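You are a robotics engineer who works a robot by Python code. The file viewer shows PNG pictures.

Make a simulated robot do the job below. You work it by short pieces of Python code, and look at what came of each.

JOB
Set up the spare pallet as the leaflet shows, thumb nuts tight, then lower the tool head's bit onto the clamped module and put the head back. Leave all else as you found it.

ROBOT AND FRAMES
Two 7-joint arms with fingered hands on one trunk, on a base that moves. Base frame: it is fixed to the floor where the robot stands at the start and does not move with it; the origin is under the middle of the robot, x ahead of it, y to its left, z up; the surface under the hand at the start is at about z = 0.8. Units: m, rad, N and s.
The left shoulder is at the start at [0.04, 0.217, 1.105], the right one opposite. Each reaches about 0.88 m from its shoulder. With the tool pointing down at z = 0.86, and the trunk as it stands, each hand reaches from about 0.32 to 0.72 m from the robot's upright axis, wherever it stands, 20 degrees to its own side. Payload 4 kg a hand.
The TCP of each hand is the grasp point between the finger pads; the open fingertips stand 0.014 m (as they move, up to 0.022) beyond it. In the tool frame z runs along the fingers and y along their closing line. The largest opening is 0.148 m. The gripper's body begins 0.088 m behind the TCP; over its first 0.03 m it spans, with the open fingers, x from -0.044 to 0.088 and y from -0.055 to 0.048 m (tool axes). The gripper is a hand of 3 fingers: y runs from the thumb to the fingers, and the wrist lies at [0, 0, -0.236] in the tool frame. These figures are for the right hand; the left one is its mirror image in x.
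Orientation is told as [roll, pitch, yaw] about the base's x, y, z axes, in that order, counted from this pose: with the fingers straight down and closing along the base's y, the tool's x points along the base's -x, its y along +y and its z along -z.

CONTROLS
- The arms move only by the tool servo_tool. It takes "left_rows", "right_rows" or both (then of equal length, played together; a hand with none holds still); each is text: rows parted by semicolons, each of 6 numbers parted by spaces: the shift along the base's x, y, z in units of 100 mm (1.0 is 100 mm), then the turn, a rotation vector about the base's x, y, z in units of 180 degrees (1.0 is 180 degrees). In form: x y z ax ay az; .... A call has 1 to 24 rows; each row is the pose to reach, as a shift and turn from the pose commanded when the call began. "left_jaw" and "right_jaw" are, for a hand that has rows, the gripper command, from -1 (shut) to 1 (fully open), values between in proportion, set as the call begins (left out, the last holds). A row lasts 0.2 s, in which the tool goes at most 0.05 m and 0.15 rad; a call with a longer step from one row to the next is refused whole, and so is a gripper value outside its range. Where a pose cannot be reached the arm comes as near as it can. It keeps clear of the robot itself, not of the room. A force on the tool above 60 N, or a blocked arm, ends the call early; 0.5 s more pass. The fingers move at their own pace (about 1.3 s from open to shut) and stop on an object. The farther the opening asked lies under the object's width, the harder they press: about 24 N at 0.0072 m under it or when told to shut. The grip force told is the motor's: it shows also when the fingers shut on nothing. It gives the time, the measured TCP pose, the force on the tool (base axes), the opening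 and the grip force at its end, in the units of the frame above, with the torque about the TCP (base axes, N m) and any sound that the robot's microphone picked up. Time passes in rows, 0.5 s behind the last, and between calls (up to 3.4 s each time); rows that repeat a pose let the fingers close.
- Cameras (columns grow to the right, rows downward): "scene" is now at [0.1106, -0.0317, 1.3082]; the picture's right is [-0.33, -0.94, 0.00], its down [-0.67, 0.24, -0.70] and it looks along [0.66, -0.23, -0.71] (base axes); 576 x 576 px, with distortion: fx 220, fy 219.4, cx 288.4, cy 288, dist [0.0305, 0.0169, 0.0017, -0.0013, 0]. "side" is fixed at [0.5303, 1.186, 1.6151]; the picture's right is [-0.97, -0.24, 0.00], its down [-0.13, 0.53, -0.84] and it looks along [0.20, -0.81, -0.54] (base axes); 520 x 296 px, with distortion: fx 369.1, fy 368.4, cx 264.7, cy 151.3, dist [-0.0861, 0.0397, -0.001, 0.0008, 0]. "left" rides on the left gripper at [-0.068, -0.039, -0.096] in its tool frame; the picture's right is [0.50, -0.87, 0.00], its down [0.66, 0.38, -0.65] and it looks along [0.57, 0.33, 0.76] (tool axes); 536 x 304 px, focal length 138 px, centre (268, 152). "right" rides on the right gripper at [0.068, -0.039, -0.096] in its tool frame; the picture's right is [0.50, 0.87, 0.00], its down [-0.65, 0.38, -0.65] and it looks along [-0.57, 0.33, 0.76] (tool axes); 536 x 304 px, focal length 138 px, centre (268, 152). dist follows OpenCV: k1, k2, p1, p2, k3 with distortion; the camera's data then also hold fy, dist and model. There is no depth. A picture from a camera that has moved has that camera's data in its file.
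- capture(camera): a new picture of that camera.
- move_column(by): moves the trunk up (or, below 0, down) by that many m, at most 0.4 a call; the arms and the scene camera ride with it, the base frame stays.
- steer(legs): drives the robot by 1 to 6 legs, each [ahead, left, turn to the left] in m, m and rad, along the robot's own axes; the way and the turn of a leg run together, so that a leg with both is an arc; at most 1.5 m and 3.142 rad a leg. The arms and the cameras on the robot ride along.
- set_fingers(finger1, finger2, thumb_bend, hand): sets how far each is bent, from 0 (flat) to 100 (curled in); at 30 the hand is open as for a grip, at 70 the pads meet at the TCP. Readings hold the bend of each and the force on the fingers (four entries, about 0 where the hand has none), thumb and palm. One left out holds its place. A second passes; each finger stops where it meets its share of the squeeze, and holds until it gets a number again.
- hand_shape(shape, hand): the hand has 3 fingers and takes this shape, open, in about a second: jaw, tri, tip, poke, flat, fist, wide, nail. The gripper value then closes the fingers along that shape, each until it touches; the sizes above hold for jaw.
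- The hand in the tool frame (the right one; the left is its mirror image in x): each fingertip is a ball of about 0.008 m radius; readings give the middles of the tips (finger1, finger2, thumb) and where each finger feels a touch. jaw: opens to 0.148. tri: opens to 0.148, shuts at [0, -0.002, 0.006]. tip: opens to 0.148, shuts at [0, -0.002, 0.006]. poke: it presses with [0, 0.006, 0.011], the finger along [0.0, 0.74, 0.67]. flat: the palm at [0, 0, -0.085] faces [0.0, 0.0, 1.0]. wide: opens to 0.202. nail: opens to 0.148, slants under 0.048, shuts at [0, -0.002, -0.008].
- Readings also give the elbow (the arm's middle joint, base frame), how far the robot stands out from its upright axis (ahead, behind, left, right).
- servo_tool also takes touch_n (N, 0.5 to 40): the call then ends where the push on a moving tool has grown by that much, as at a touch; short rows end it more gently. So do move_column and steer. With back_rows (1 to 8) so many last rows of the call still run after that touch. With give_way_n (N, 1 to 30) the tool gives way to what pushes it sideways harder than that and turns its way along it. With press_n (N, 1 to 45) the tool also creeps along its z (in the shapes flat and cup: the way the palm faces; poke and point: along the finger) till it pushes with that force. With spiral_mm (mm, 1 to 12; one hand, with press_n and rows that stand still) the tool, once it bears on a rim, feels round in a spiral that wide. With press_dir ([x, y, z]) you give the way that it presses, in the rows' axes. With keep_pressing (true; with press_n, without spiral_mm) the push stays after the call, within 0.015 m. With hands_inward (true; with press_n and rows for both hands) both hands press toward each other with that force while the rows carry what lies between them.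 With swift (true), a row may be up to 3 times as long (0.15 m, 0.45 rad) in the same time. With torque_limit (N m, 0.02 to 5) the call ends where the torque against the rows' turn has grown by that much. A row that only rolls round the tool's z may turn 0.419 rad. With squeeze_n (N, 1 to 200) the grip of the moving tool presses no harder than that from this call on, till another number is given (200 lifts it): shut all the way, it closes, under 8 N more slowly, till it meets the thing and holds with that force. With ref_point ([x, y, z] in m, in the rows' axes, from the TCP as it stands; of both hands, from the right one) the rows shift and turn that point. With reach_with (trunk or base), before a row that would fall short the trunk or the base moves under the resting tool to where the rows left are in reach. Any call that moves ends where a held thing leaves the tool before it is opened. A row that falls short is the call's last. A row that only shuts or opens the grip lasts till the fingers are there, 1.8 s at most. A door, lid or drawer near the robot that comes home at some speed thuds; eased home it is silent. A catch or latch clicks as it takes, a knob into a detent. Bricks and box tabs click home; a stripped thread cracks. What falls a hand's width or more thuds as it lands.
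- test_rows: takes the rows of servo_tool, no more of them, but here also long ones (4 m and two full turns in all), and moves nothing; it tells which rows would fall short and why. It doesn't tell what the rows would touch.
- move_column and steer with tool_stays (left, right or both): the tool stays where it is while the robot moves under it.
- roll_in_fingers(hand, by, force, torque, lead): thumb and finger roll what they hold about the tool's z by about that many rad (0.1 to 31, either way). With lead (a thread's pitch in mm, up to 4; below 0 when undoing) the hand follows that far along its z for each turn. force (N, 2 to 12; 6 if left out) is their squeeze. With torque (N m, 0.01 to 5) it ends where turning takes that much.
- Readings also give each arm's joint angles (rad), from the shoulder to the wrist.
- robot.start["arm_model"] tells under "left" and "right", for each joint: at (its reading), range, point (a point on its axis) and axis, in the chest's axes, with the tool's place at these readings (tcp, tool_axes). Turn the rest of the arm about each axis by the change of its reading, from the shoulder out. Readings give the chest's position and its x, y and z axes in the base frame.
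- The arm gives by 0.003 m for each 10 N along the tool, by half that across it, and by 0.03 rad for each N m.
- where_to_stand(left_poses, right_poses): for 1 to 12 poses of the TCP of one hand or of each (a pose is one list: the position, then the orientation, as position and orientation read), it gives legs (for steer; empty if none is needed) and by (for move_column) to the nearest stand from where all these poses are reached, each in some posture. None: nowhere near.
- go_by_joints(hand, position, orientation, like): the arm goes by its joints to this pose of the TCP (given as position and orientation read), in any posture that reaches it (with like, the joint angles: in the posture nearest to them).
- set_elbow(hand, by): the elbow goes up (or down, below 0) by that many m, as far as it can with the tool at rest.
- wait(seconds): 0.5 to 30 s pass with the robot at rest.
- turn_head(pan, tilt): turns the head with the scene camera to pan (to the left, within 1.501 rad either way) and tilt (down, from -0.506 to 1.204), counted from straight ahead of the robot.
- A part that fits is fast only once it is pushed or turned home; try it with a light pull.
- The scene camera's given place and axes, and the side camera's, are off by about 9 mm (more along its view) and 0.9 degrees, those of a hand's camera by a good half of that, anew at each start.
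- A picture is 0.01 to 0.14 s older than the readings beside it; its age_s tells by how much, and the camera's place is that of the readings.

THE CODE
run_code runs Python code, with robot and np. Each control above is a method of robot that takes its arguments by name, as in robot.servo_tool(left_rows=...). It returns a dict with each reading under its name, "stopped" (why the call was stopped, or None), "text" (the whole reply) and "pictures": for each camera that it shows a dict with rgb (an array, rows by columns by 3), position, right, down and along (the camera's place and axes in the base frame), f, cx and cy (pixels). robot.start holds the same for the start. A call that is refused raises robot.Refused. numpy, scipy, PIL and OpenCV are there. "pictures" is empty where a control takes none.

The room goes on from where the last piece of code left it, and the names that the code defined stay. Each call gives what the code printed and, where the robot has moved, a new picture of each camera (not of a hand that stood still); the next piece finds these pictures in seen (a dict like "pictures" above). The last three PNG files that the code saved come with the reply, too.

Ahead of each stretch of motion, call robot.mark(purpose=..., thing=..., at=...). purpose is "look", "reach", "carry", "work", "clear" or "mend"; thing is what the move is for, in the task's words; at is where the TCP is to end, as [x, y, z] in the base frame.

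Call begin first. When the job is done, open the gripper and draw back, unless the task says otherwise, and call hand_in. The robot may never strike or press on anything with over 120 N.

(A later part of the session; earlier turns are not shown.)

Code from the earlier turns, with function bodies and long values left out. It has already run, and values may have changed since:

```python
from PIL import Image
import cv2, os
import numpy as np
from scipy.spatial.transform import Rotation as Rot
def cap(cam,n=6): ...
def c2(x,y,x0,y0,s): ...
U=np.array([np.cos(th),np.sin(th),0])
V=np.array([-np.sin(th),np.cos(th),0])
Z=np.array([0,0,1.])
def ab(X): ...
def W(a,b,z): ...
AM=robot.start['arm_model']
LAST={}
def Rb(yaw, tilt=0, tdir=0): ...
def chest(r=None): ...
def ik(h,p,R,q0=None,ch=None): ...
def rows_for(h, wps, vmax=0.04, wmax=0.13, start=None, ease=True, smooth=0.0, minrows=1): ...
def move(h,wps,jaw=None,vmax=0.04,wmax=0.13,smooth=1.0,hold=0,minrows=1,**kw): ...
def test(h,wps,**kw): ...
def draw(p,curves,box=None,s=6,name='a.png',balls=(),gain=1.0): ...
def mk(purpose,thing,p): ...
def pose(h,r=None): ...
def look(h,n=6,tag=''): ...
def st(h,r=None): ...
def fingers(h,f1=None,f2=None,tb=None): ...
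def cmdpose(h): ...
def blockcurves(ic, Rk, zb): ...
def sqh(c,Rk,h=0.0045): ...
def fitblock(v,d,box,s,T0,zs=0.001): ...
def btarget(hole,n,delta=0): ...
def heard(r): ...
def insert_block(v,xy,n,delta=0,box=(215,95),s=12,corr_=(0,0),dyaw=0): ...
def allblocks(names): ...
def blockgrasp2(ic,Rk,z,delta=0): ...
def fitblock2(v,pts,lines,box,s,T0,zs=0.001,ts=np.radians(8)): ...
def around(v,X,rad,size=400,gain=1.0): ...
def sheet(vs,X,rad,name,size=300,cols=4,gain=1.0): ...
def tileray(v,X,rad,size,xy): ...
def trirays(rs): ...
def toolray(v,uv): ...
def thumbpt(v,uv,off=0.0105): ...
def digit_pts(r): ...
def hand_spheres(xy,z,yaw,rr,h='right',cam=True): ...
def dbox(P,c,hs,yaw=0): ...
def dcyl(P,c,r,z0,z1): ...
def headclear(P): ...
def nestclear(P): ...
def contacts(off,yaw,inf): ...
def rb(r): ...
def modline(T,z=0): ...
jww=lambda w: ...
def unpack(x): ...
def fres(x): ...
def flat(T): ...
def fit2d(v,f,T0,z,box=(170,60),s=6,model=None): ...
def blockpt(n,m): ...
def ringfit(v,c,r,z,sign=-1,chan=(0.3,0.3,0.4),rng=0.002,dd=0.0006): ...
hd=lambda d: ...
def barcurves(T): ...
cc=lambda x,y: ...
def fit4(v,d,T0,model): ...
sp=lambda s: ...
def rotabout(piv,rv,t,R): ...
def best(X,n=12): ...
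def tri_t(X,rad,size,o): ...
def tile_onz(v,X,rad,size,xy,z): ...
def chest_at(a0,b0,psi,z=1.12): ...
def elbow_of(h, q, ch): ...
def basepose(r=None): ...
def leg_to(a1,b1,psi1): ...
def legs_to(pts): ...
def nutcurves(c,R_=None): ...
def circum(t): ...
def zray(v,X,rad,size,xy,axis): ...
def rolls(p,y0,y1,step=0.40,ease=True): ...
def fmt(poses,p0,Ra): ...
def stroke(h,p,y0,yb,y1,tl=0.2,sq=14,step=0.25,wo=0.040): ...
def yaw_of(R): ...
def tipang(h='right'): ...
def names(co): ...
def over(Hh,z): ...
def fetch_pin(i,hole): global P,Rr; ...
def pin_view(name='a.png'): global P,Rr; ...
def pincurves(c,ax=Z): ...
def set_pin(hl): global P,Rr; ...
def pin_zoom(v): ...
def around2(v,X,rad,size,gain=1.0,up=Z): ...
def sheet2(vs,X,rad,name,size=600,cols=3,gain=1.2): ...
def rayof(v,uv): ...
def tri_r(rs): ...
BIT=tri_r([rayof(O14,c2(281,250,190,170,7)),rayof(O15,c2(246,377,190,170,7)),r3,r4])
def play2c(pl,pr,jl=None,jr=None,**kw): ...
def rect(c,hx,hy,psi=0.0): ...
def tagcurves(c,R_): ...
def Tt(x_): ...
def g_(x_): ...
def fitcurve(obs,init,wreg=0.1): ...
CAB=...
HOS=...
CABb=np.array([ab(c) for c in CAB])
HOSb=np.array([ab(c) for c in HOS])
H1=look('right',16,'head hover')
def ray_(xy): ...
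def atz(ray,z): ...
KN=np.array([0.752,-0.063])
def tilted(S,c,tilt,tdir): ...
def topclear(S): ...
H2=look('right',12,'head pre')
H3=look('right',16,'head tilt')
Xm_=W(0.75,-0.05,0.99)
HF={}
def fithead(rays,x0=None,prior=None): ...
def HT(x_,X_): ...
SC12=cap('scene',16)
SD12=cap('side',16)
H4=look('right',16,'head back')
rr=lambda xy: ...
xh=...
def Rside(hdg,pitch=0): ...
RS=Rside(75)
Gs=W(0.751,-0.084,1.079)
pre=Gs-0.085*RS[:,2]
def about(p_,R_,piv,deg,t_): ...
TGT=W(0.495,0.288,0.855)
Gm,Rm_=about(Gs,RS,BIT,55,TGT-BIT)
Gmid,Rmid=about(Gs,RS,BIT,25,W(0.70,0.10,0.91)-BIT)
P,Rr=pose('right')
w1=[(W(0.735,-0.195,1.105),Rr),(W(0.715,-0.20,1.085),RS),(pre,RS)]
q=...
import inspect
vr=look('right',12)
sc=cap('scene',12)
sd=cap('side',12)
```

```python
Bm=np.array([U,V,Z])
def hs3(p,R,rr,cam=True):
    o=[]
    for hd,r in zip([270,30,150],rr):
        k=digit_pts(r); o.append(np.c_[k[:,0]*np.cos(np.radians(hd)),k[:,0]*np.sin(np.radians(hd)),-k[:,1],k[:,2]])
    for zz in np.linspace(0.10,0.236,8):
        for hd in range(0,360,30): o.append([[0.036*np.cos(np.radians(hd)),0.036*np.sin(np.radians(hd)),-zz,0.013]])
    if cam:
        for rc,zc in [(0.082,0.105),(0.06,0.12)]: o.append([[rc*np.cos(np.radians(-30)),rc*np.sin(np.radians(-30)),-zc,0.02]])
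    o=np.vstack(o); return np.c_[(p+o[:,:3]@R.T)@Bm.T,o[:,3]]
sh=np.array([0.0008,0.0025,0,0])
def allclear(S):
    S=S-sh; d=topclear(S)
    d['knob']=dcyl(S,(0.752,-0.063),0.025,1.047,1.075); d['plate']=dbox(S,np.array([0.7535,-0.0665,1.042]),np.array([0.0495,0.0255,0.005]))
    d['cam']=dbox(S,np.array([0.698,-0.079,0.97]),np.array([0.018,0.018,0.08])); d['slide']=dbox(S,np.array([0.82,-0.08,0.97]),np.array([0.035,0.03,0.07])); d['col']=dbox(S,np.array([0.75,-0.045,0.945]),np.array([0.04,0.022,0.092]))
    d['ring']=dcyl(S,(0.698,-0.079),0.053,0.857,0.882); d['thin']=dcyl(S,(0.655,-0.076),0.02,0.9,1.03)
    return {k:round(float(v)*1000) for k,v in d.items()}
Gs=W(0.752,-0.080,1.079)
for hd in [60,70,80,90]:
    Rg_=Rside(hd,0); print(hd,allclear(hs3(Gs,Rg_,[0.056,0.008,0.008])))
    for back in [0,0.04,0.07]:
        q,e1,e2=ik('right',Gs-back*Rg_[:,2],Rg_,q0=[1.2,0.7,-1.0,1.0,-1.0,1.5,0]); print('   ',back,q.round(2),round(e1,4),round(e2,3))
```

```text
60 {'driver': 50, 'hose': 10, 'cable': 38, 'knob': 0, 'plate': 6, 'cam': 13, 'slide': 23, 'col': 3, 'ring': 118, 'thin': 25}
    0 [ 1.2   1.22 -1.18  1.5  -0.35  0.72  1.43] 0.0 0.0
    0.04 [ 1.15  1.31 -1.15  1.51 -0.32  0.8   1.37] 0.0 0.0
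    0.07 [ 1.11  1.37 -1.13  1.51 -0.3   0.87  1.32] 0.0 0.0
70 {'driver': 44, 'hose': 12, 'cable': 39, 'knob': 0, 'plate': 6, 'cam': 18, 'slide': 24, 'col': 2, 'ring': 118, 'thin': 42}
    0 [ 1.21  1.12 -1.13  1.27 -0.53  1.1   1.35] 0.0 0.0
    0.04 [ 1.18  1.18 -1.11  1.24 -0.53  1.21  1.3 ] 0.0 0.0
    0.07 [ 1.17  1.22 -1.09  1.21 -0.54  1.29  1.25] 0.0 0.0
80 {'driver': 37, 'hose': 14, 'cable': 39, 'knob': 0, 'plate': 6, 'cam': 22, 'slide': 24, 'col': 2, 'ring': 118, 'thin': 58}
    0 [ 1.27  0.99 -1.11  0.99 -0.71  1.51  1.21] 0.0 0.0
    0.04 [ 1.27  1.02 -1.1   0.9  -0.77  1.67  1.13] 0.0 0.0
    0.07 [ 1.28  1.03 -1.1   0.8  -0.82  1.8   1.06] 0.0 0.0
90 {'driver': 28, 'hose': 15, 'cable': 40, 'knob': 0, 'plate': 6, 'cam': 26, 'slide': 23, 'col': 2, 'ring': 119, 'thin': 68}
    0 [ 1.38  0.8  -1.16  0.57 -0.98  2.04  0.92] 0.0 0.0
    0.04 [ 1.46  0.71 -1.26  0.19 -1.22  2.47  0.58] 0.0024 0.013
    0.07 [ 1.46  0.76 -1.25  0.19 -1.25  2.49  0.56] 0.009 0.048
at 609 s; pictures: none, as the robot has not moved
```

```python
Rg_=Rside(70,0); print(np.abs(Rb(-20,90,70)-Rg_).max())
pre=Gs-0.07*Rg_[:,2]+0.004*Z
wps=[(W(0.725,-0.172,1.108),Rb(55,20,35)),(W(0.705,-0.185,1.10),Rb(25,48,55)),(W(0.712,-0.175,1.088),Rb(-5,75,65)),(pre,Rg_)]
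ps=rows_for('right',wps,0.03,0.13,smooth=1.0); print(len(ps))
q=np.array(LAST['right_joint angles'])
for p,R in ps:
    q,e1,e2=ik('right',p,R,q0=q); c=allclear(hs3(p,R,[0.056,0.04,0.04])); k=min(c,key=c.get)
    print(ab(p),q.round(2),round(e1,4),k,c[k],ab(elbow_of('right',q,chest())[3]).round(2))
r=test('right',wps,vmax=0.03,wmax=0.13,smooth=1.0)
```

```text
2.7863205008021027e-16
20
[ 0.7457 -0.1459  1.1058] [ 2.13  0.71 -1.96  0.99 -1.9   2.04  0.09] 0.0 cable 21 [ 0.46 -0.24  1.27]
[ 0.7378 -0.1559  1.1067] [ 2.14  0.82 -1.89  1.11 -1.9   1.97  0.26] 0.0 cable 31 [ 0.44 -0.27  1.26]
[ 0.7301 -0.1655  1.1074] [ 2.14  0.91 -1.83  1.22 -1.89  1.91  0.41] 0.0 cable 42 [ 0.42 -0.3   1.24]
[ 0.7243 -0.1719  1.1072] [ 2.12  0.99 -1.78  1.28 -1.86  1.85  0.54] 0.0 cable 52 [ 0.41 -0.32  1.23]
[ 0.7205 -0.175   1.1062] [ 2.09  1.04 -1.73  1.3  -1.81  1.81  0.62] 0.0 cable 60 [ 0.4  -0.33  1.22]
[ 0.7172 -0.1771  1.1049] [ 2.06  1.09 -1.69  1.32 -1.74  1.76  0.7 ] 0.0 knob 65 [ 0.39 -0.34  1.21]
[ 0.7139 -0.1792  1.1036] [ 2.02  1.15 -1.64  1.34 -1.68  1.7   0.79] 0.0 knob 70 [ 0.38 -0.36  1.19]
[ 0.7107 -0.1813  1.1023] [ 1.98  1.2  -1.61  1.37 -1.6   1.62  0.88] 0.0 knob 76 [ 0.37 -0.37  1.18]
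[ 0.7076 -0.1833  1.101 ] [ 1.94  1.25 -1.57  1.41 -1.52  1.53  0.98] 0.0 cam 78 [ 0.36 -0.38  1.17]
[ 0.706  -0.184   1.0994] [ 1.89  1.29 -1.55  1.43 -1.43  1.45  1.05] 0.0 cam 75 [ 0.35 -0.38  1.16]
[ 0.7064 -0.183   1.0976] [ 1.85  1.3  -1.54  1.4  -1.32  1.42  1.07] 0.0 cam 72 [ 0.35 -0.39  1.15]
[ 0.7075 -0.1814  1.0957] [ 1.8   1.31 -1.52  1.37 -1.21  1.39  1.09] 0.0 cam 69 [ 0.35 -0.39  1.15]
[ 0.7087 -0.1798  1.0937] [ 1.75  1.32 -1.51  1.35 -1.1   1.35  1.11] 0.0 cam 67 [ 0.34 -0.39  1.14]
[ 0.7098 -0.1782  1.0918] [ 1.69  1.33 -1.5   1.33 -0.98  1.31  1.13] 0.0 cam 65 [ 0.34 -0.39  1.14]
[ 0.7109 -0.1765  1.0899] [ 1.64  1.34 -1.49  1.32 -0.85  1.27  1.15] 0.0 cam 64 [ 0.34 -0.39  1.13]
[ 0.713  -0.173   1.0881] [ 1.58  1.34 -1.48  1.33 -0.72  1.22  1.17] 0.0 cam 62 [ 0.34 -0.39  1.12]
[ 0.7167 -0.1664  1.0865] [ 1.53  1.32 -1.47  1.28 -0.61  1.24  1.15] 0.0 cam 60 [ 0.35 -0.39  1.12]
[ 0.7213 -0.158   1.0851] [ 1.48  1.29 -1.47  1.25 -0.51  1.26  1.15] 0.0 cam 57 [ 0.36 -0.38  1.11]
[ 0.726  -0.1496  1.0836] [ 1.43  1.26 -1.45  1.22 -0.41  1.28  1.15] 0.0 cam 46 [ 0.36 -0.38  1.1 ]
[ 0.7281 -0.1458  1.083 ] [ 1.4   1.25 -1.45  1.21 -0.36  1.28  1.15] 0.0 cam 40 [ 0.37 -0.37  1.1 ]
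20 every row is in reach
right fingertips at the last pose, as now bent (base frame): [[0.632, -0.322, 1.103], [0.687, -0.362, 1.103], [0.66, -0.342, 1.044]]
at 609 s; pictures: scene, side
```

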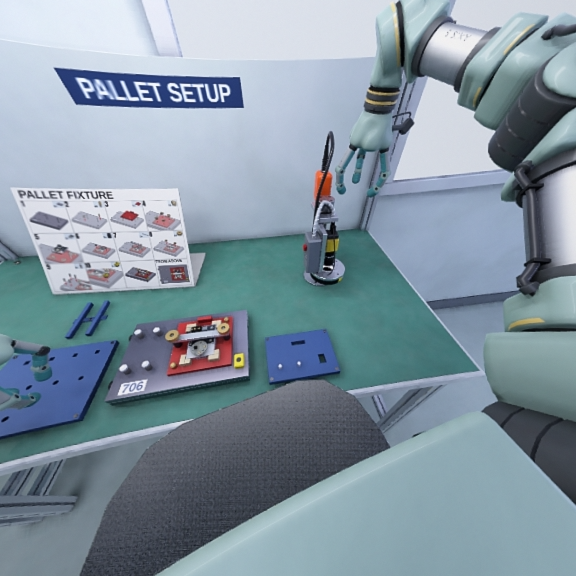

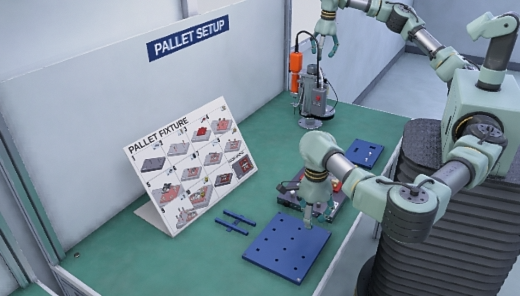

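```python
mk('reach','tool head',pre)
r=move('right',wps,vmax=0.03,wmax=0.13,smooth=1.0); st('right',r); heard(r)
r=fingers('right',70,70,rb(0.056))
H5=look('right',16,'head level')
Image.fromarray(cv2.resize(H5['rgb'],None,fx=2.5,fy=2.5,interpolation=cv2.INTER_CUBIC)).save('a.png')
sheet2([('H5',H5)],W(0.752,-0.08,1.03),0.08,'b.png',size=1000,cols=1)
print(ab(H5['position']))
```

```text
right abz [ 0.7271 -0.1481  1.0819] rpy [ 89.92   0.12 -20.21] F [-0.1 -0.  -0.4] M [-0.01 -0.    0.  ] w 0.0617 g 0.0 ff [0.0, 0.1, 0.1, 0.0, 0.1, 0.0] q7 1.18 t 613.5 | None
[[0.0091, 0.0044, 0.0066], [-0.0072, 0.0036, 0.0058], [-0.0002, -0.0563, 0.0056]] [69.0, 70.0, 45.0] [0.1, 0.1, 0.1, 0.0, 0.1, 0.1] None
[ 0.6304 -0.2141  1.0432]
at 616 s; pictures: scene, right, side, a.png, b.png
```

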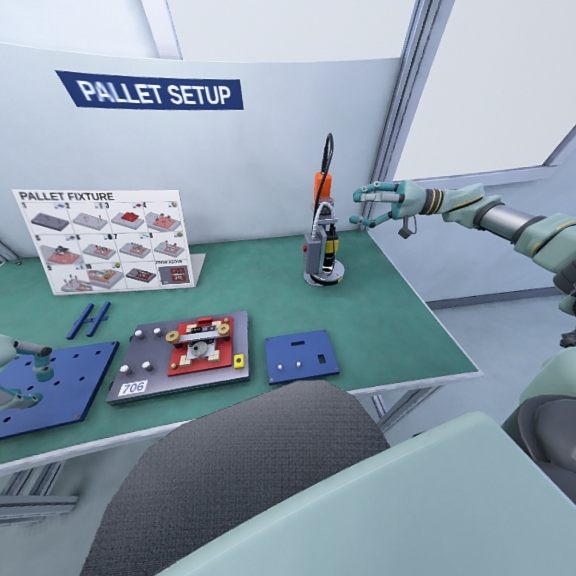

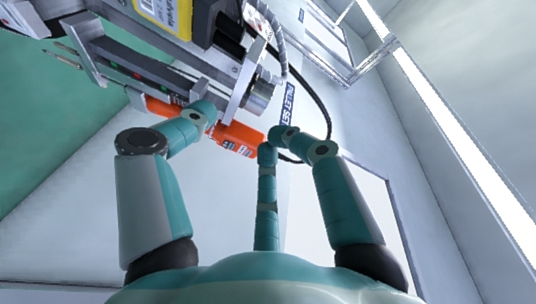

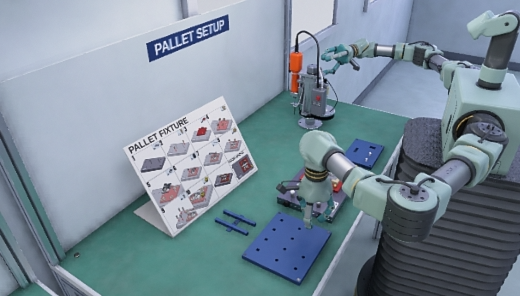

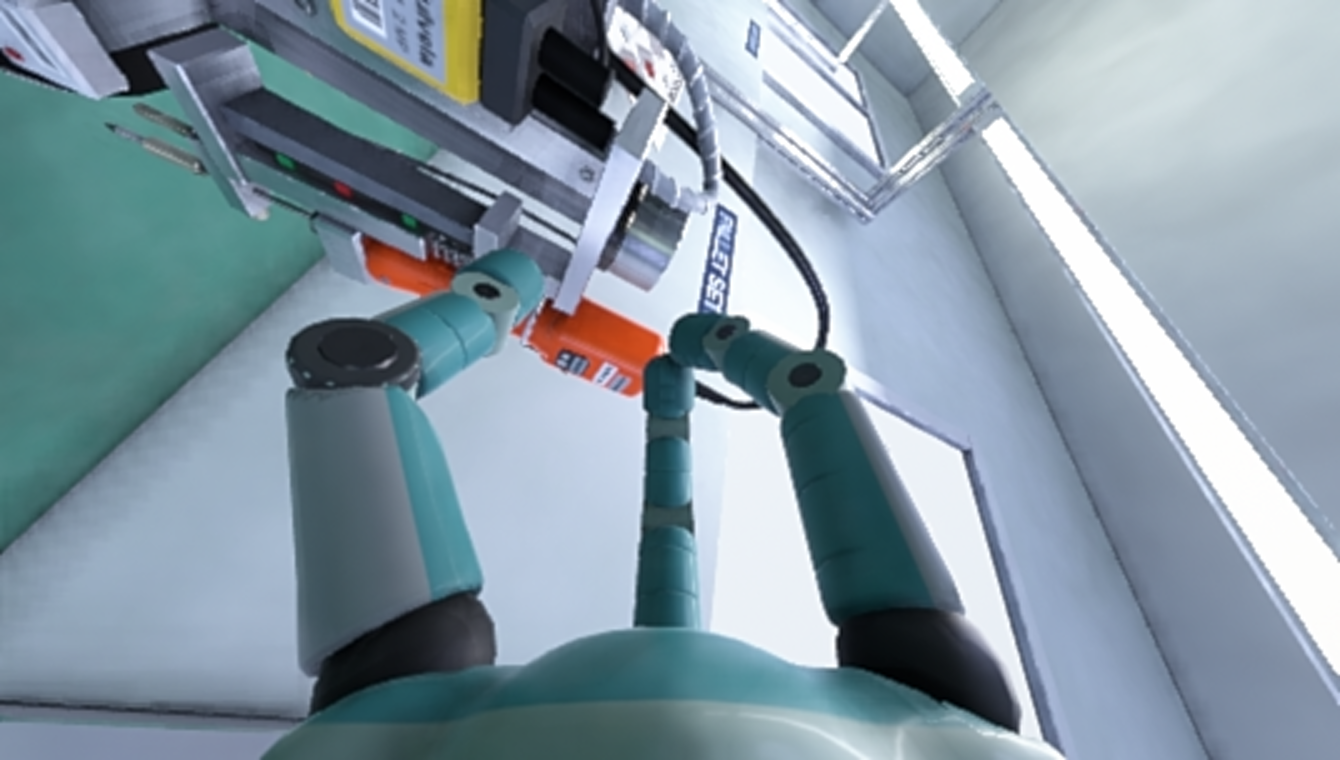

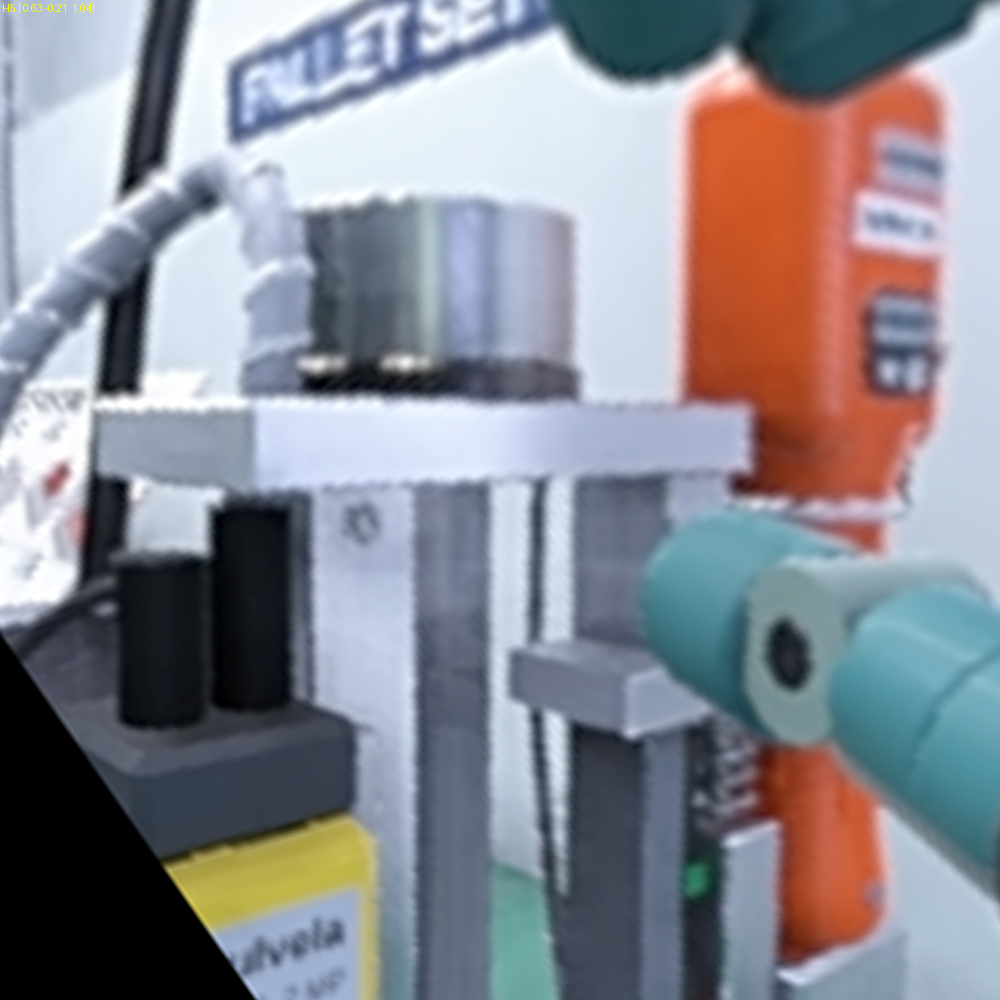

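```python
Xc=W(0.752,-0.075,1.0)
sheet2([('H1',H1),('H2',H2),('H3',H3),('H4',H4),('H5',H5),('vr',vr)],Xc,0.08,'a.png',size=660,cols=3)
for k in HF: print(k,ab(HT(xh,HF[k])))
```

```text
hFL [ 0.7414 -0.0472  1.0754]
hBL [ 0.7653 -0.0501  1.0755]
hBR [ 0.7627 -0.0738  1.0754]
hFR [ 0.7388 -0.0717  1.0754]
rs1 [ 0.7224 -0.1106  0.8822]
rs2 [ 0.6621 -0.0961  0.8821]
bit [ 0.8374 -0.077   0.8226]
btn [0.6922 0.0014 0.9703]
drv [ 0.8359 -0.0769  1.1159]
box [ 0.676  -0.0068  0.997 ]
at 616 s; pictures: a.png
```

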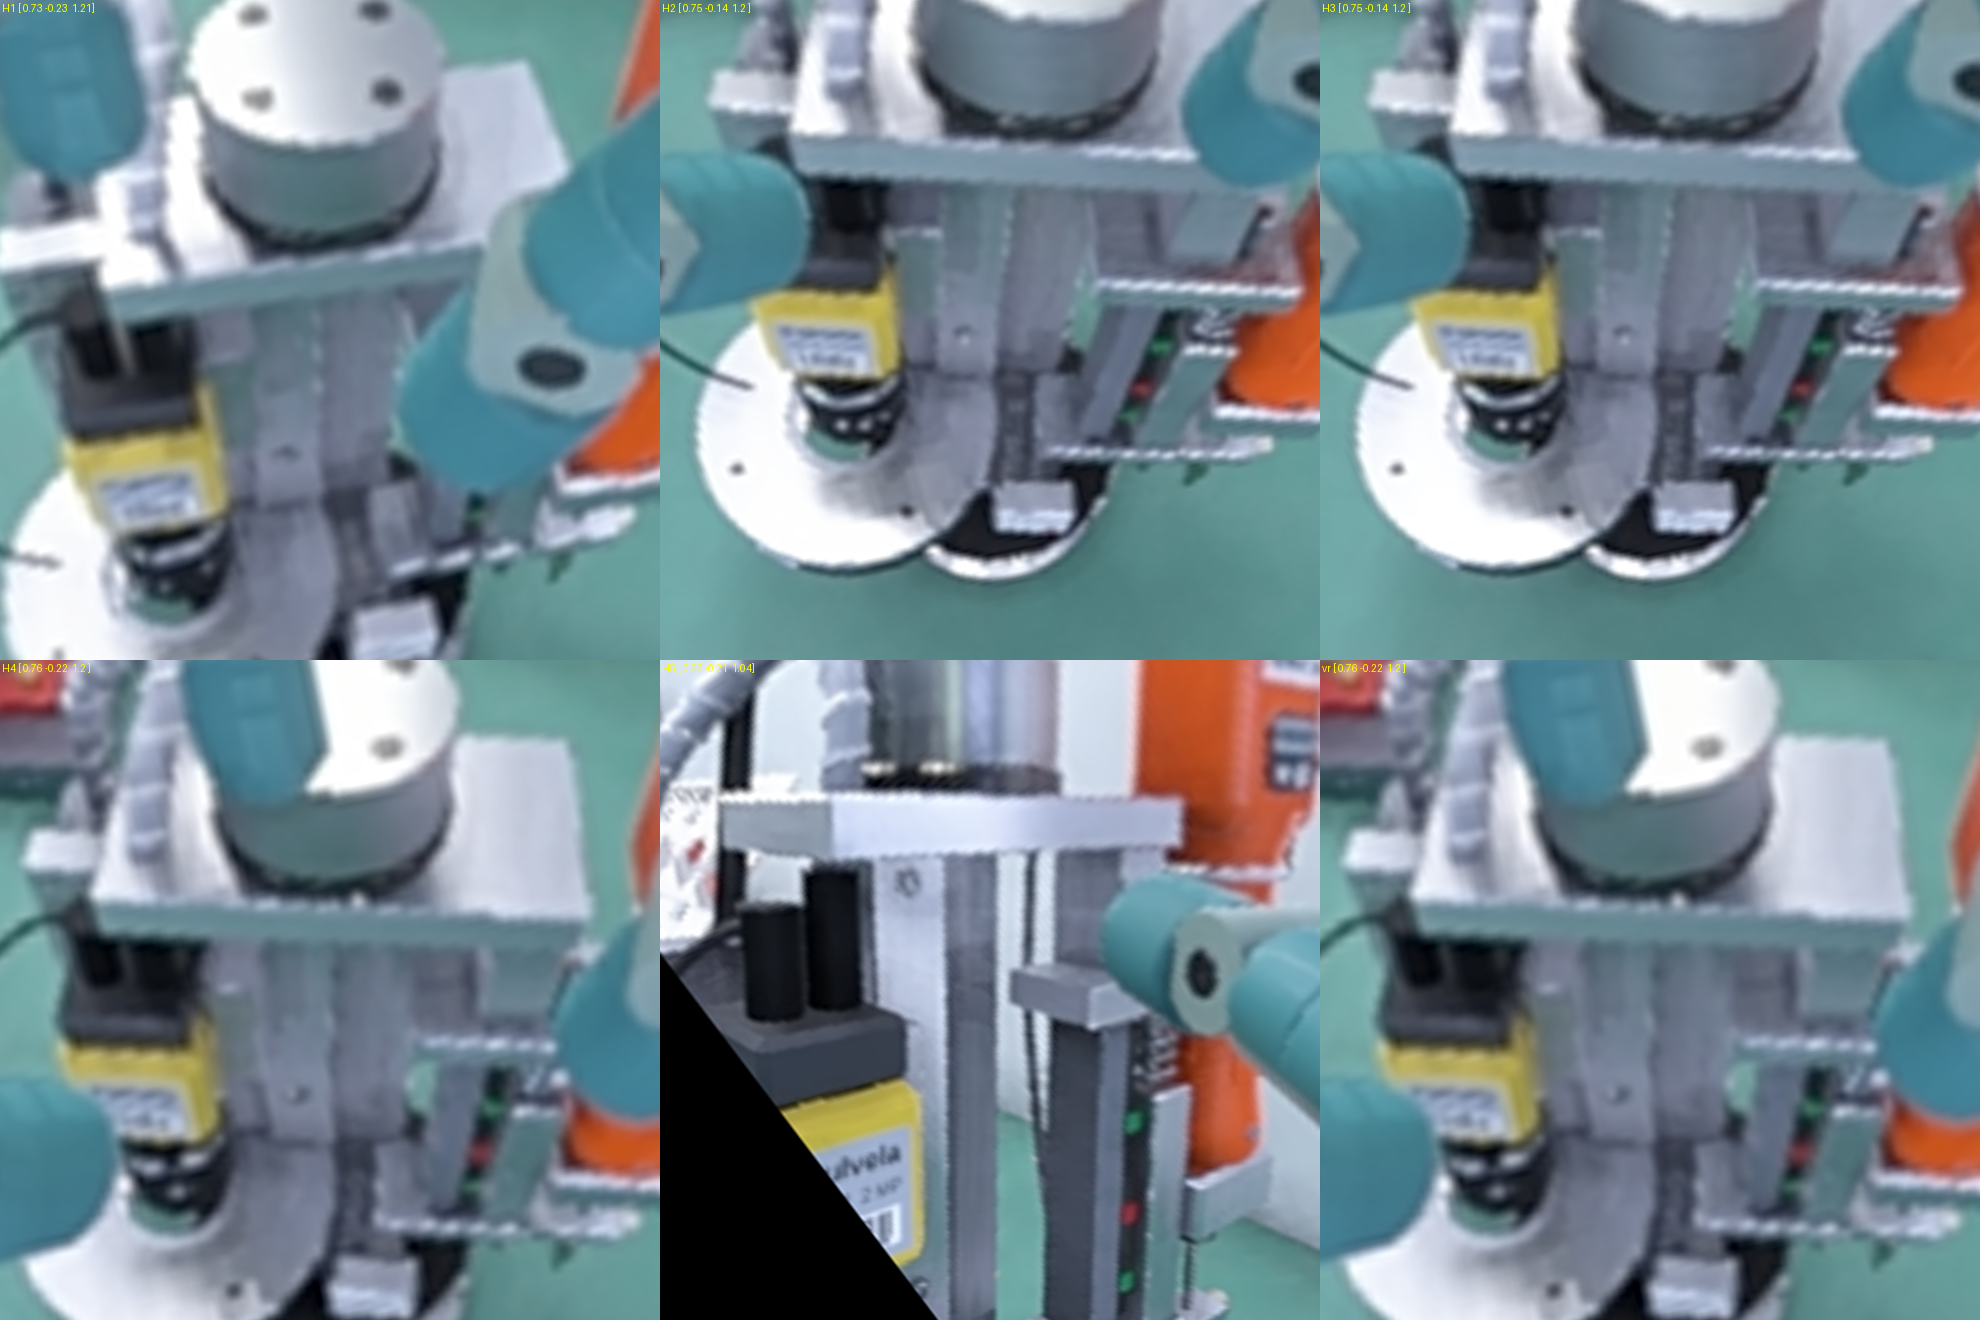

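```python
def plan_x(r1,r2):
    (o1,e1),(o2,e2)=r1,r2; A=np.c_[e1[:2],-e2[:2]]; s=np.linalg.solve(A,(o2-o1)[:2]); return ab(o1+s[0]*e1),ab(o2+s[1]*e2)[2]
T_=lambda v,xy: tileray(v,Xc,0.08,660,xy)
for n,a_,b_ in [('stripL',(1590,960),(877,900)),('stripR',(1652,980),(946,900)),('darkR',(1732,1000),(995,900)),('post FR',(1800,970),(1120,865))]:
    print(n,plan_x(T_(vr,a_),T_(H5,b_)))
for n,a_,b_ in [('screw',(1620,1094),(922,1288)),('plate FR top',(1412,900),(832,800)),('plate BR top',(1912,915),(1183,800)),('plate BR bot',(1900,948),(1183,846)),('plate FR bot',(1422,930),(832,858)),('bracket FR top',(1742,1040),(1090,988)),('red led',(1803,1152),(1129,1214))]:
    print(n,end=' '); tri_r([T_(vr,a_),T_(H5,b_)])
```

```text
stripL (array([ 0.7352, -0.0523,  0.9809]), np.float64(1.021))
stripR (array([ 0.7522, -0.0578,  0.98  ]), np.float64(1.0202))
darkR (array([ 0.775 , -0.0504,  0.9606]), np.float64(1.0177))
post FR (array([ 0.7847, -0.0867,  1.0254]), np.float64(1.029))
screw [ 0.7423 -0.0566  0.9137] [0.7, 0.7]
plate FR top [ 0.7047 -0.0859  1.0447] [0.3, 0.3]
plate BR top [ 0.805  -0.0885  1.0453] [1.2, 1.2]
plate BR bot [ 0.8052 -0.0885  1.0338] [1.7, 1.7]
plate FR bot [ 0.7046 -0.0853  1.0342] [0.2, 0.2]
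bracket FR top [ 0.774  -0.088   0.9992] [0.3, 0.3]
red led [ 0.798  -0.0825  0.9274] [1.0, 1.0]
at 616 s; pictures: none, as the robot has not moved
```

```python
def cab(c,r,z,n=60): t=np.linspace(0,2*np.pi,n); return np.array([W(c[0]+r*np.cos(k),c[1]+r*np.sin(k),z) for k in t])
pl=lambda z:np.array([W(0.7047,-0.0859,z),W(0.805,-0.0885,z),W(0.806,-0.038,z),W(0.706,-0.036,z),W(0.7047,-0.0859,z)])
p_,R_=pose('right'); tips=[p_+R_@np.array(t) for t in LAST['right_fingertips']]
_=draw(H5,[cab((0.7522,-0.0606),0.025,1.0754),cab((0.7522,-0.0606),0.025,1.045),pl(1.045),pl(1.034)],box=(170,20,330,180),s=8,name='a.png',balls=[(t,0.008) for t in tips])
print([ab(t) for t in tips],ab(p_))
# knob silhouette
for xy in [(576,215),(576,370),(440,198),(440,360)]:
    o,e=tileray(H5,W(0.752,-0.08,1.03),0.08,1000,xy); c=W(0.7522,-0.0606,0); d=(c-o)[:2]; e2=e[:2]/np.linalg.norm(e[:2]); off=np.cross(e2,d); s=d@e2-np.sqrt(max(0.025**2-off**2,0)); print(xy,round(off,4),round(o[2]+s*e[2]/np.linalg.norm(e[:2]),4))
```

```text
[array([ 0.7213, -0.1386,  1.0866]), array([ 0.7363, -0.1449,  1.0857]), array([ 0.7295, -0.1428,  1.0258])] [ 0.7275 -0.1479  1.0822]
Traceback (most recent call last):
  File "code253", line 8, in <module>
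    o,e=tileray(H5,W(0.752,-0.08,1.03),0.08,1000,xy); c=W(0.7522,-0.0606,0); d=(c-o)[:2]; e2=e[:2]/np.linalg.norm(e[:2]); off=np.cross(e2,d); s=d@e2-np.sqrt(max(0.025**2-off**2,0)); print(xy,round(off,4),round(o[2]+s*e[2]/np.linalg.norm(e[:2]),4))
                                                                                                                                                                                               ~~~~~^^^^^^^
TypeError: type numpy.ndarray doesn't define __round__ method
at 616 s; pictures: a.png
```

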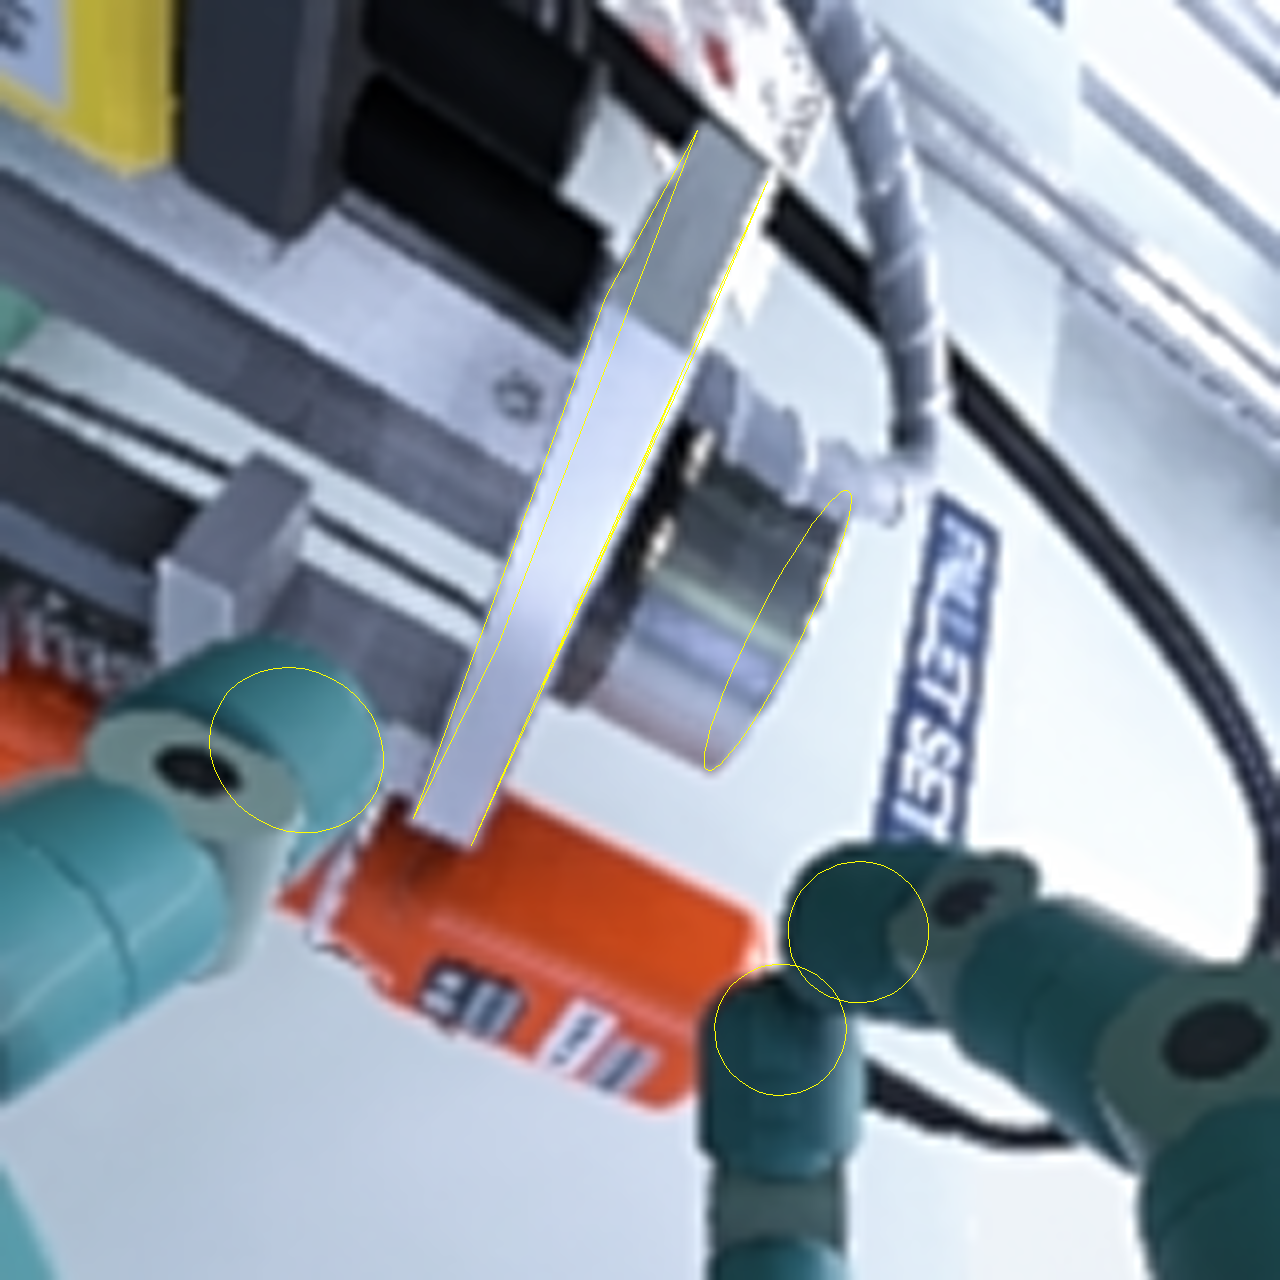

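```python
HOSn=np.array([HT(xh,h_) for h_ in HOS]); CABn=np.array([HT(xh,h_) for h_ in CAB])
_=draw(H5,[HOSn,CABn],box=(170,0,350,180),s=7,name='a.png')
HOSnb=HOSn@Bm.T; CABnb=CABn@Bm.T
def clr2(S):
    d=lambda C,r_:(np.linalg.norm(S[:,None,:3]-C[None],axis=2)-S[:,3:4]-r_).min()
    o=dict(hose=d(HOSnb,0.0045),cable=d(CABnb,0.004),driver=dbox(S,np.array([0.836,-0.077,1.08]),np.array([0.019,0.019,0.035]),0),
      knob=dcyl(S,(0.7522,-0.0606),0.025,1.045,1.075),plate=dbox(S,np.array([0.755,-0.062,1.0395]),np.array([0.050,0.025,0.0055]),-1.5),
      col=dbox(S,np.array([0.755,-0.045,0.945]),np.array([0.025,0.0125,0.09])),post=dbox(S,np.array([0.795,-0.07,1.017]),np.array([0.010,0.017,0.017])),brk=dbox(S,np.array([0.797,-0.075,0.995]),np.array([0.023,0.014,0.005])),
      cam=dbox(S,np.array([0.698,-0.077,0.97]),np.array([0.018,0.018,0.065])))
    return {k:round(float(v)*1000) for k,v in o.items()}
for hd in [70,78]:
  for rf in [0.008,0.016]:
    for a0 in [0.752,0.755]:
        Rg_=Rside(hd,0); G=W(a0,-0.069,1.083-rf/2)-0.006*Rg_[:,2]
        print(hd,rf,a0,clr2(hs3(G,Rg_,[0.057-rf/2,rf,rf])))
```

```text
70 0.008 0.752 {'hose': 8, 'cable': 34, 'driver': 42, 'knob': -1, 'plate': 0, 'col': 4, 'post': 25, 'brk': 25, 'cam': 14}
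70 0.008 0.755 {'hose': 10, 'cable': 36, 'driver': 39, 'knob': -1, 'plate': 0, 'col': 4, 'post': 22, 'brk': 23, 'cam': 17}
70 0.016 0.752 {'hose': 3, 'cable': 29, 'driver': 38, 'knob': -1, 'plate': 0, 'col': 4, 'post': 25, 'brk': 25, 'cam': 14}
70 0.016 0.755 {'hose': 5, 'cable': 30, 'driver': 35, 'knob': -1, 'plate': 0, 'col': 4, 'post': 22, 'brk': 22, 'cam': 17}
78 0.008 0.752 {'hose': 11, 'cable': 35, 'driver': 35, 'knob': -1, 'plate': 0, 'col': 4, 'post': 25, 'brk': 23, 'cam': 20}
78 0.008 0.755 {'hose': 13, 'cable': 37, 'driver': 32, 'knob': -1, 'plate': 0, 'col': 4, 'post': 22, 'brk': 20, 'cam': 22}
78 0.016 0.752 {'hose': 5, 'cable': 30, 'driver': 31, 'knob': -1, 'plate': 0, 'col': 4, 'post': 25, 'brk': 22, 'cam': 20}
78 0.016 0.755 {'hose': 7, 'cable': 32, 'driver': 28, 'knob': -1, 'plate': 0, 'col': 4, 'post': 22, 'brk': 20, 'cam': 22}
at 616 s; pictures: a.png
```

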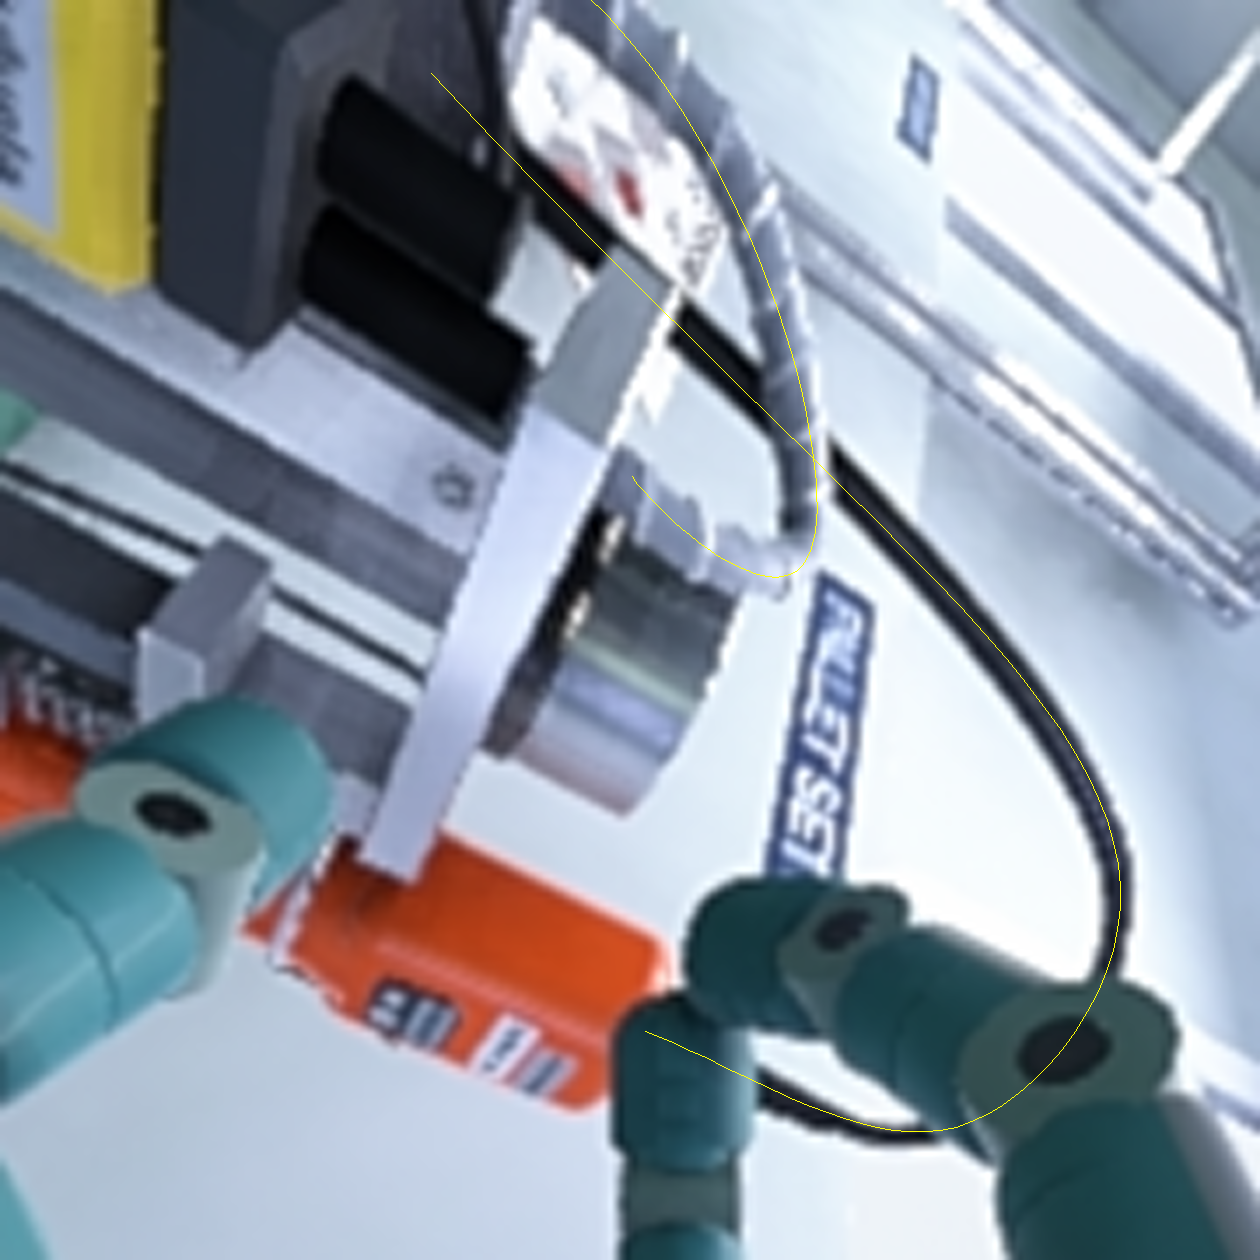

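```python
Rg_=Rside(76,0); rf=0.014
G=W(0.754,-0.071,1.083-rf/2)-0.006*Rg_[:,2]; Ga=G+0.006*Z
print(ab(G),clr2(hs3(Ga,Rg_,[0.062,rf,rf])))
bit=HT(xh,HF['bit']); print(ab(TGT))
q=np.array(LAST['right_joint angles'])
for deg in [45,55]:
    pm,Rm_=about(G,Rg_,bit,deg,TGT-bit); q_,e1,e2=ik('right',pm,Rm_,q0=q); print(deg,ab(pm),q_.round(2),e1,ab(elbow_of('right',q_,chest())[3]))
P1=Ga-0.032*Rg_[:,2]
for p,R in rows_for('right',[(P1,Rg_)],0.015,0.05): print(ab(p),min(clr2(hs3(p,R,[0.062,rf,rf])).values()),end='; ')
mk('reach','tool head',G)
r=fingers('right',rb(rf),rb(rf),rb(0.062))
r=move('right',[(P1,Rg_)],vmax=0.015,wmax=0.05); st('right',r); heard(r); print(r.get('right_touch'))
H6=look('right',16,'head level 2')
p_,R_=pose('right'); tips=[p_+R_@np.array(t) for t in LAST['right_fingertips']]; print([ab(t) for t in tips])
_=draw(H6,[cab((0.7522,-0.0606),0.025,1.0754),pl(1.045),pl(1.034),HOSn],box=(150,20,350,200),s=6,name='a.png',balls=[(t,0.008) for t in tips])
```

```text
[ 0.7525 -0.0768  1.076 ] {'hose': 11, 'cable': 33, 'driver': 33, 'knob': 5, 'plate': 6, 'col': 6, 'post': 23, 'brk': 20, 'cam': 21}
[0.495 0.288 0.855]
45 [0.4349 0.2281 1.1084] [ 1.47  0.76 -1.48  2.03 -0.32  0.78  1.45] 5.392506988058072e-06 [ 0.4899 -0.2451  1.0962]
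55 [0.4462 0.2186 1.1084] [ 1.47  0.68 -1.47  1.83 -0.41  1.14  1.33] 2.8866052044085755e-06 [ 0.5022 -0.2204  1.0944]
[ 0.7307 -0.1406  1.0821] 35; [ 0.7364 -0.1272  1.0821] 27; [ 0.7422 -0.1139  1.082 ] 18; [ 0.7448 -0.1079  1.082 ] 13; [[0.0134, 0.0081, 0.0061], [-0.0124, 0.0076, 0.0058], [-0.0003, -0.063, 0.0062]] [66.0, 66.0, 42.0] [0.1, 0.0, 0.0, 0.0, 0.0, 0.0] None
right abz [ 0.7443 -0.1056  1.0828] rpy [ 90.29  -0.08 -13.67] F [ 0.7 -0.2  0.1] M [ 0.03 -0.    0.01] w 0.0572 g 0.0 ff [0.0, 0.0, 0.0, 0.1, 0.0, 0.0] q7 1.147 t 617.8 | None
None
[array([ 0.7327, -0.0965,  1.091 ]), array([ 0.7577, -0.1029,  1.0905]), array([ 0.7462, -0.0993,  1.0199])]
at 618 s; pictures: scene, right, side, a.png
```

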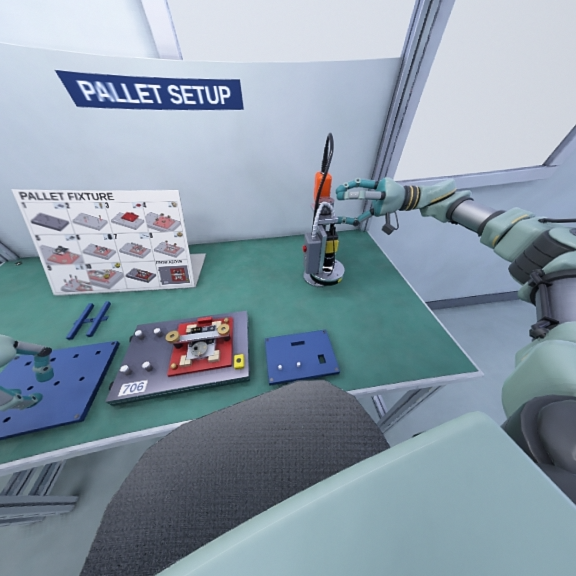

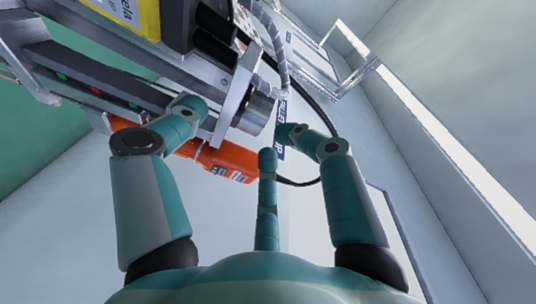

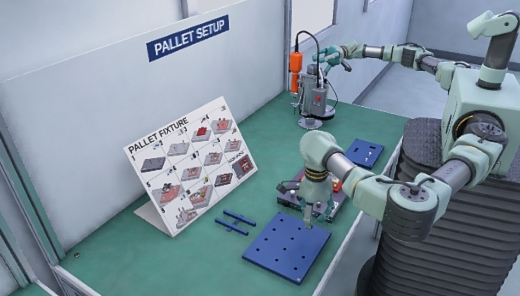

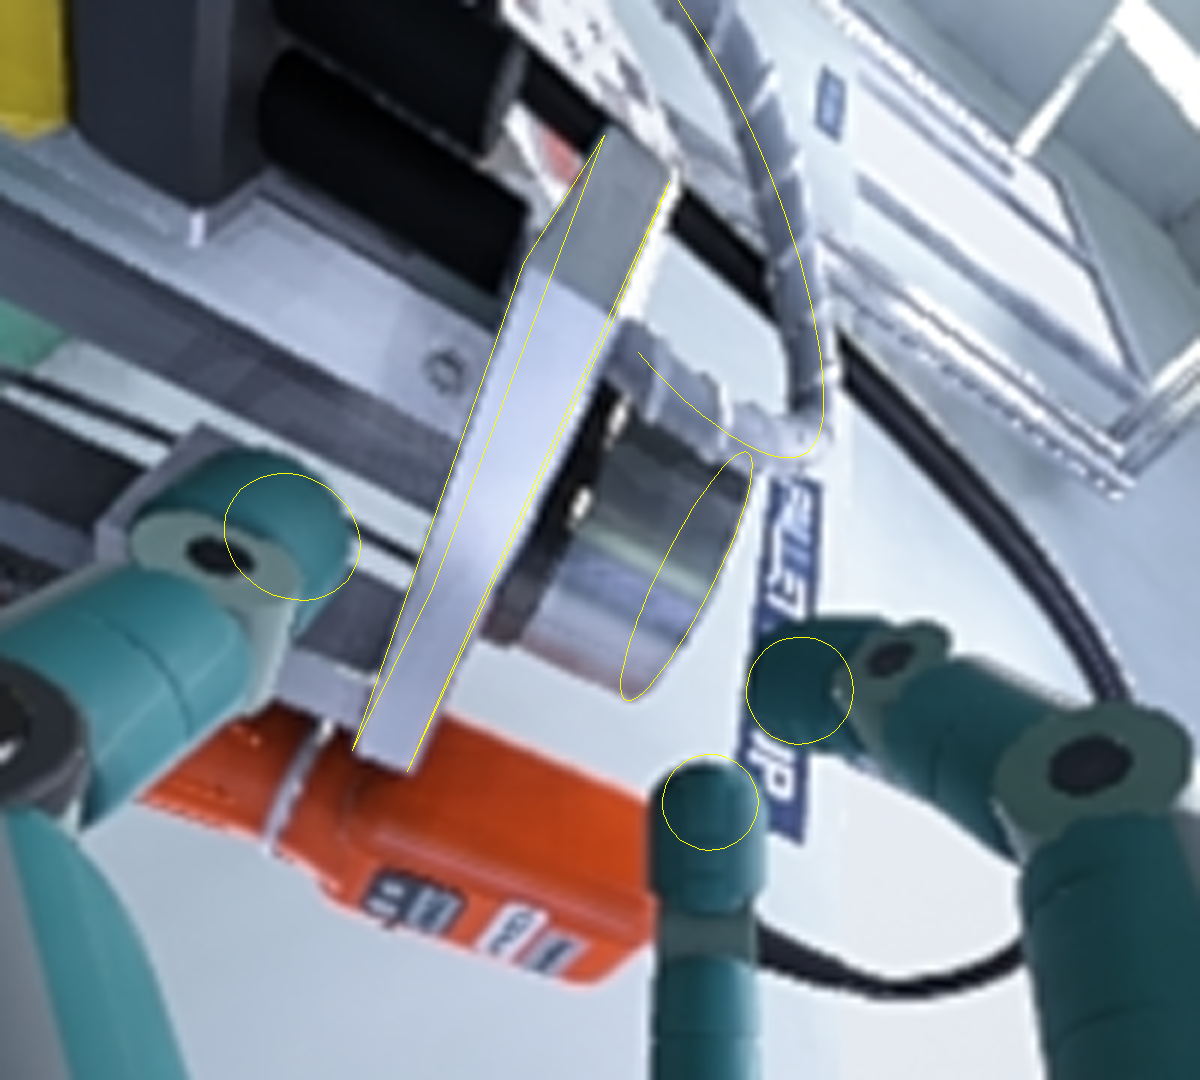

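```python
def patchshift(A,B,box):
    x0,y0,x1,y1=box; a=cv2.resize(A['rgb'][y0:y1,x0:x1].astype(np.float32).mean(2),None,fx=4,fy=4,interpolation=cv2.INTER_CUBIC); b=cv2.resize(B['rgb'][y0-6:y1+6,x0-6:x1+6].astype(np.float32).mean(2),None,fx=4,fy=4,interpolation=cv2.INTER_CUBIC)
    m=cv2.matchTemplate(b,a,cv2.TM_CCOEFF_NORMED); j,i=np.unravel_index(m.argmax(),m.shape); return (i-24)/4,(j-24)/4,round(float(m.max()),2)
S0=cap('scene',6)
for P in [Ga-0.016*Rg_[:,2],Ga]:
    r=move('right',[(P,Rg_)],vmax=0.005,wmax=0.05,touch_n=1.5); st('right',r); print(r.get('right_touch'))
    S1=cap('scene',6); s1=patchshift(S0,S1,(318,128,340,160)); s2=patchshift(S0,S1,(302,228,322,262)); print(s1,s2)
    if r['stopped'] or abs(s1[0]-s2[0])>0.7: break
H7=look('right',16,'head level 3')
p_,R_=pose('right'); tips=[p_+R_@np.array(t) for t in LAST['right_fingertips']]; print([ab(t) for t in tips])
_=draw(H7,[cab((0.7522,-0.0606),0.025,1.0754),pl(1.045),pl(1.034),HOSn],box=(150,20,350,200),s=6,name='a.png',balls=[(t,0.008) for t in tips])
```

```text
right abz [ 0.7493 -0.0944  1.0819] rpy [ 89.65  -0.14 -14.14] F [-0.5 -0.2  0.3] M [0.01 0.01 0.01] w 0.0572 g 0.1 ff [0.0, 0.1, 0.0, 0.0, 0.0, 0.1] q7 1.176 t 619.1 | None
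None
(np.float64(0.0), np.float64(0.0), 1.0) (np.float64(0.0), np.float64(0.0), 0.99)
right abz [ 0.7525 -0.0763  1.082 ] rpy [ 90.07  -0.01 -14.05] F [-1.   0.6 -0.3] M [ 0.02  0.02 -0.01] w 0.0572 g 0.1 ff [0.0, 0.0, 0.1, 0.0, 0.0, 0.0] q7 1.199 t 620.6 | None
None
(np.float64(0.0), np.float64(0.25), 1.0) (np.float64(0.0), np.float64(0.0), 0.99)
[array([ 0.741 , -0.0672,  1.0901]), array([ 0.7659, -0.0737,  1.0896]), array([ 0.7543, -0.0703,  1.019 ])]
at 621 s; pictures: scene, right, side, a.png
```

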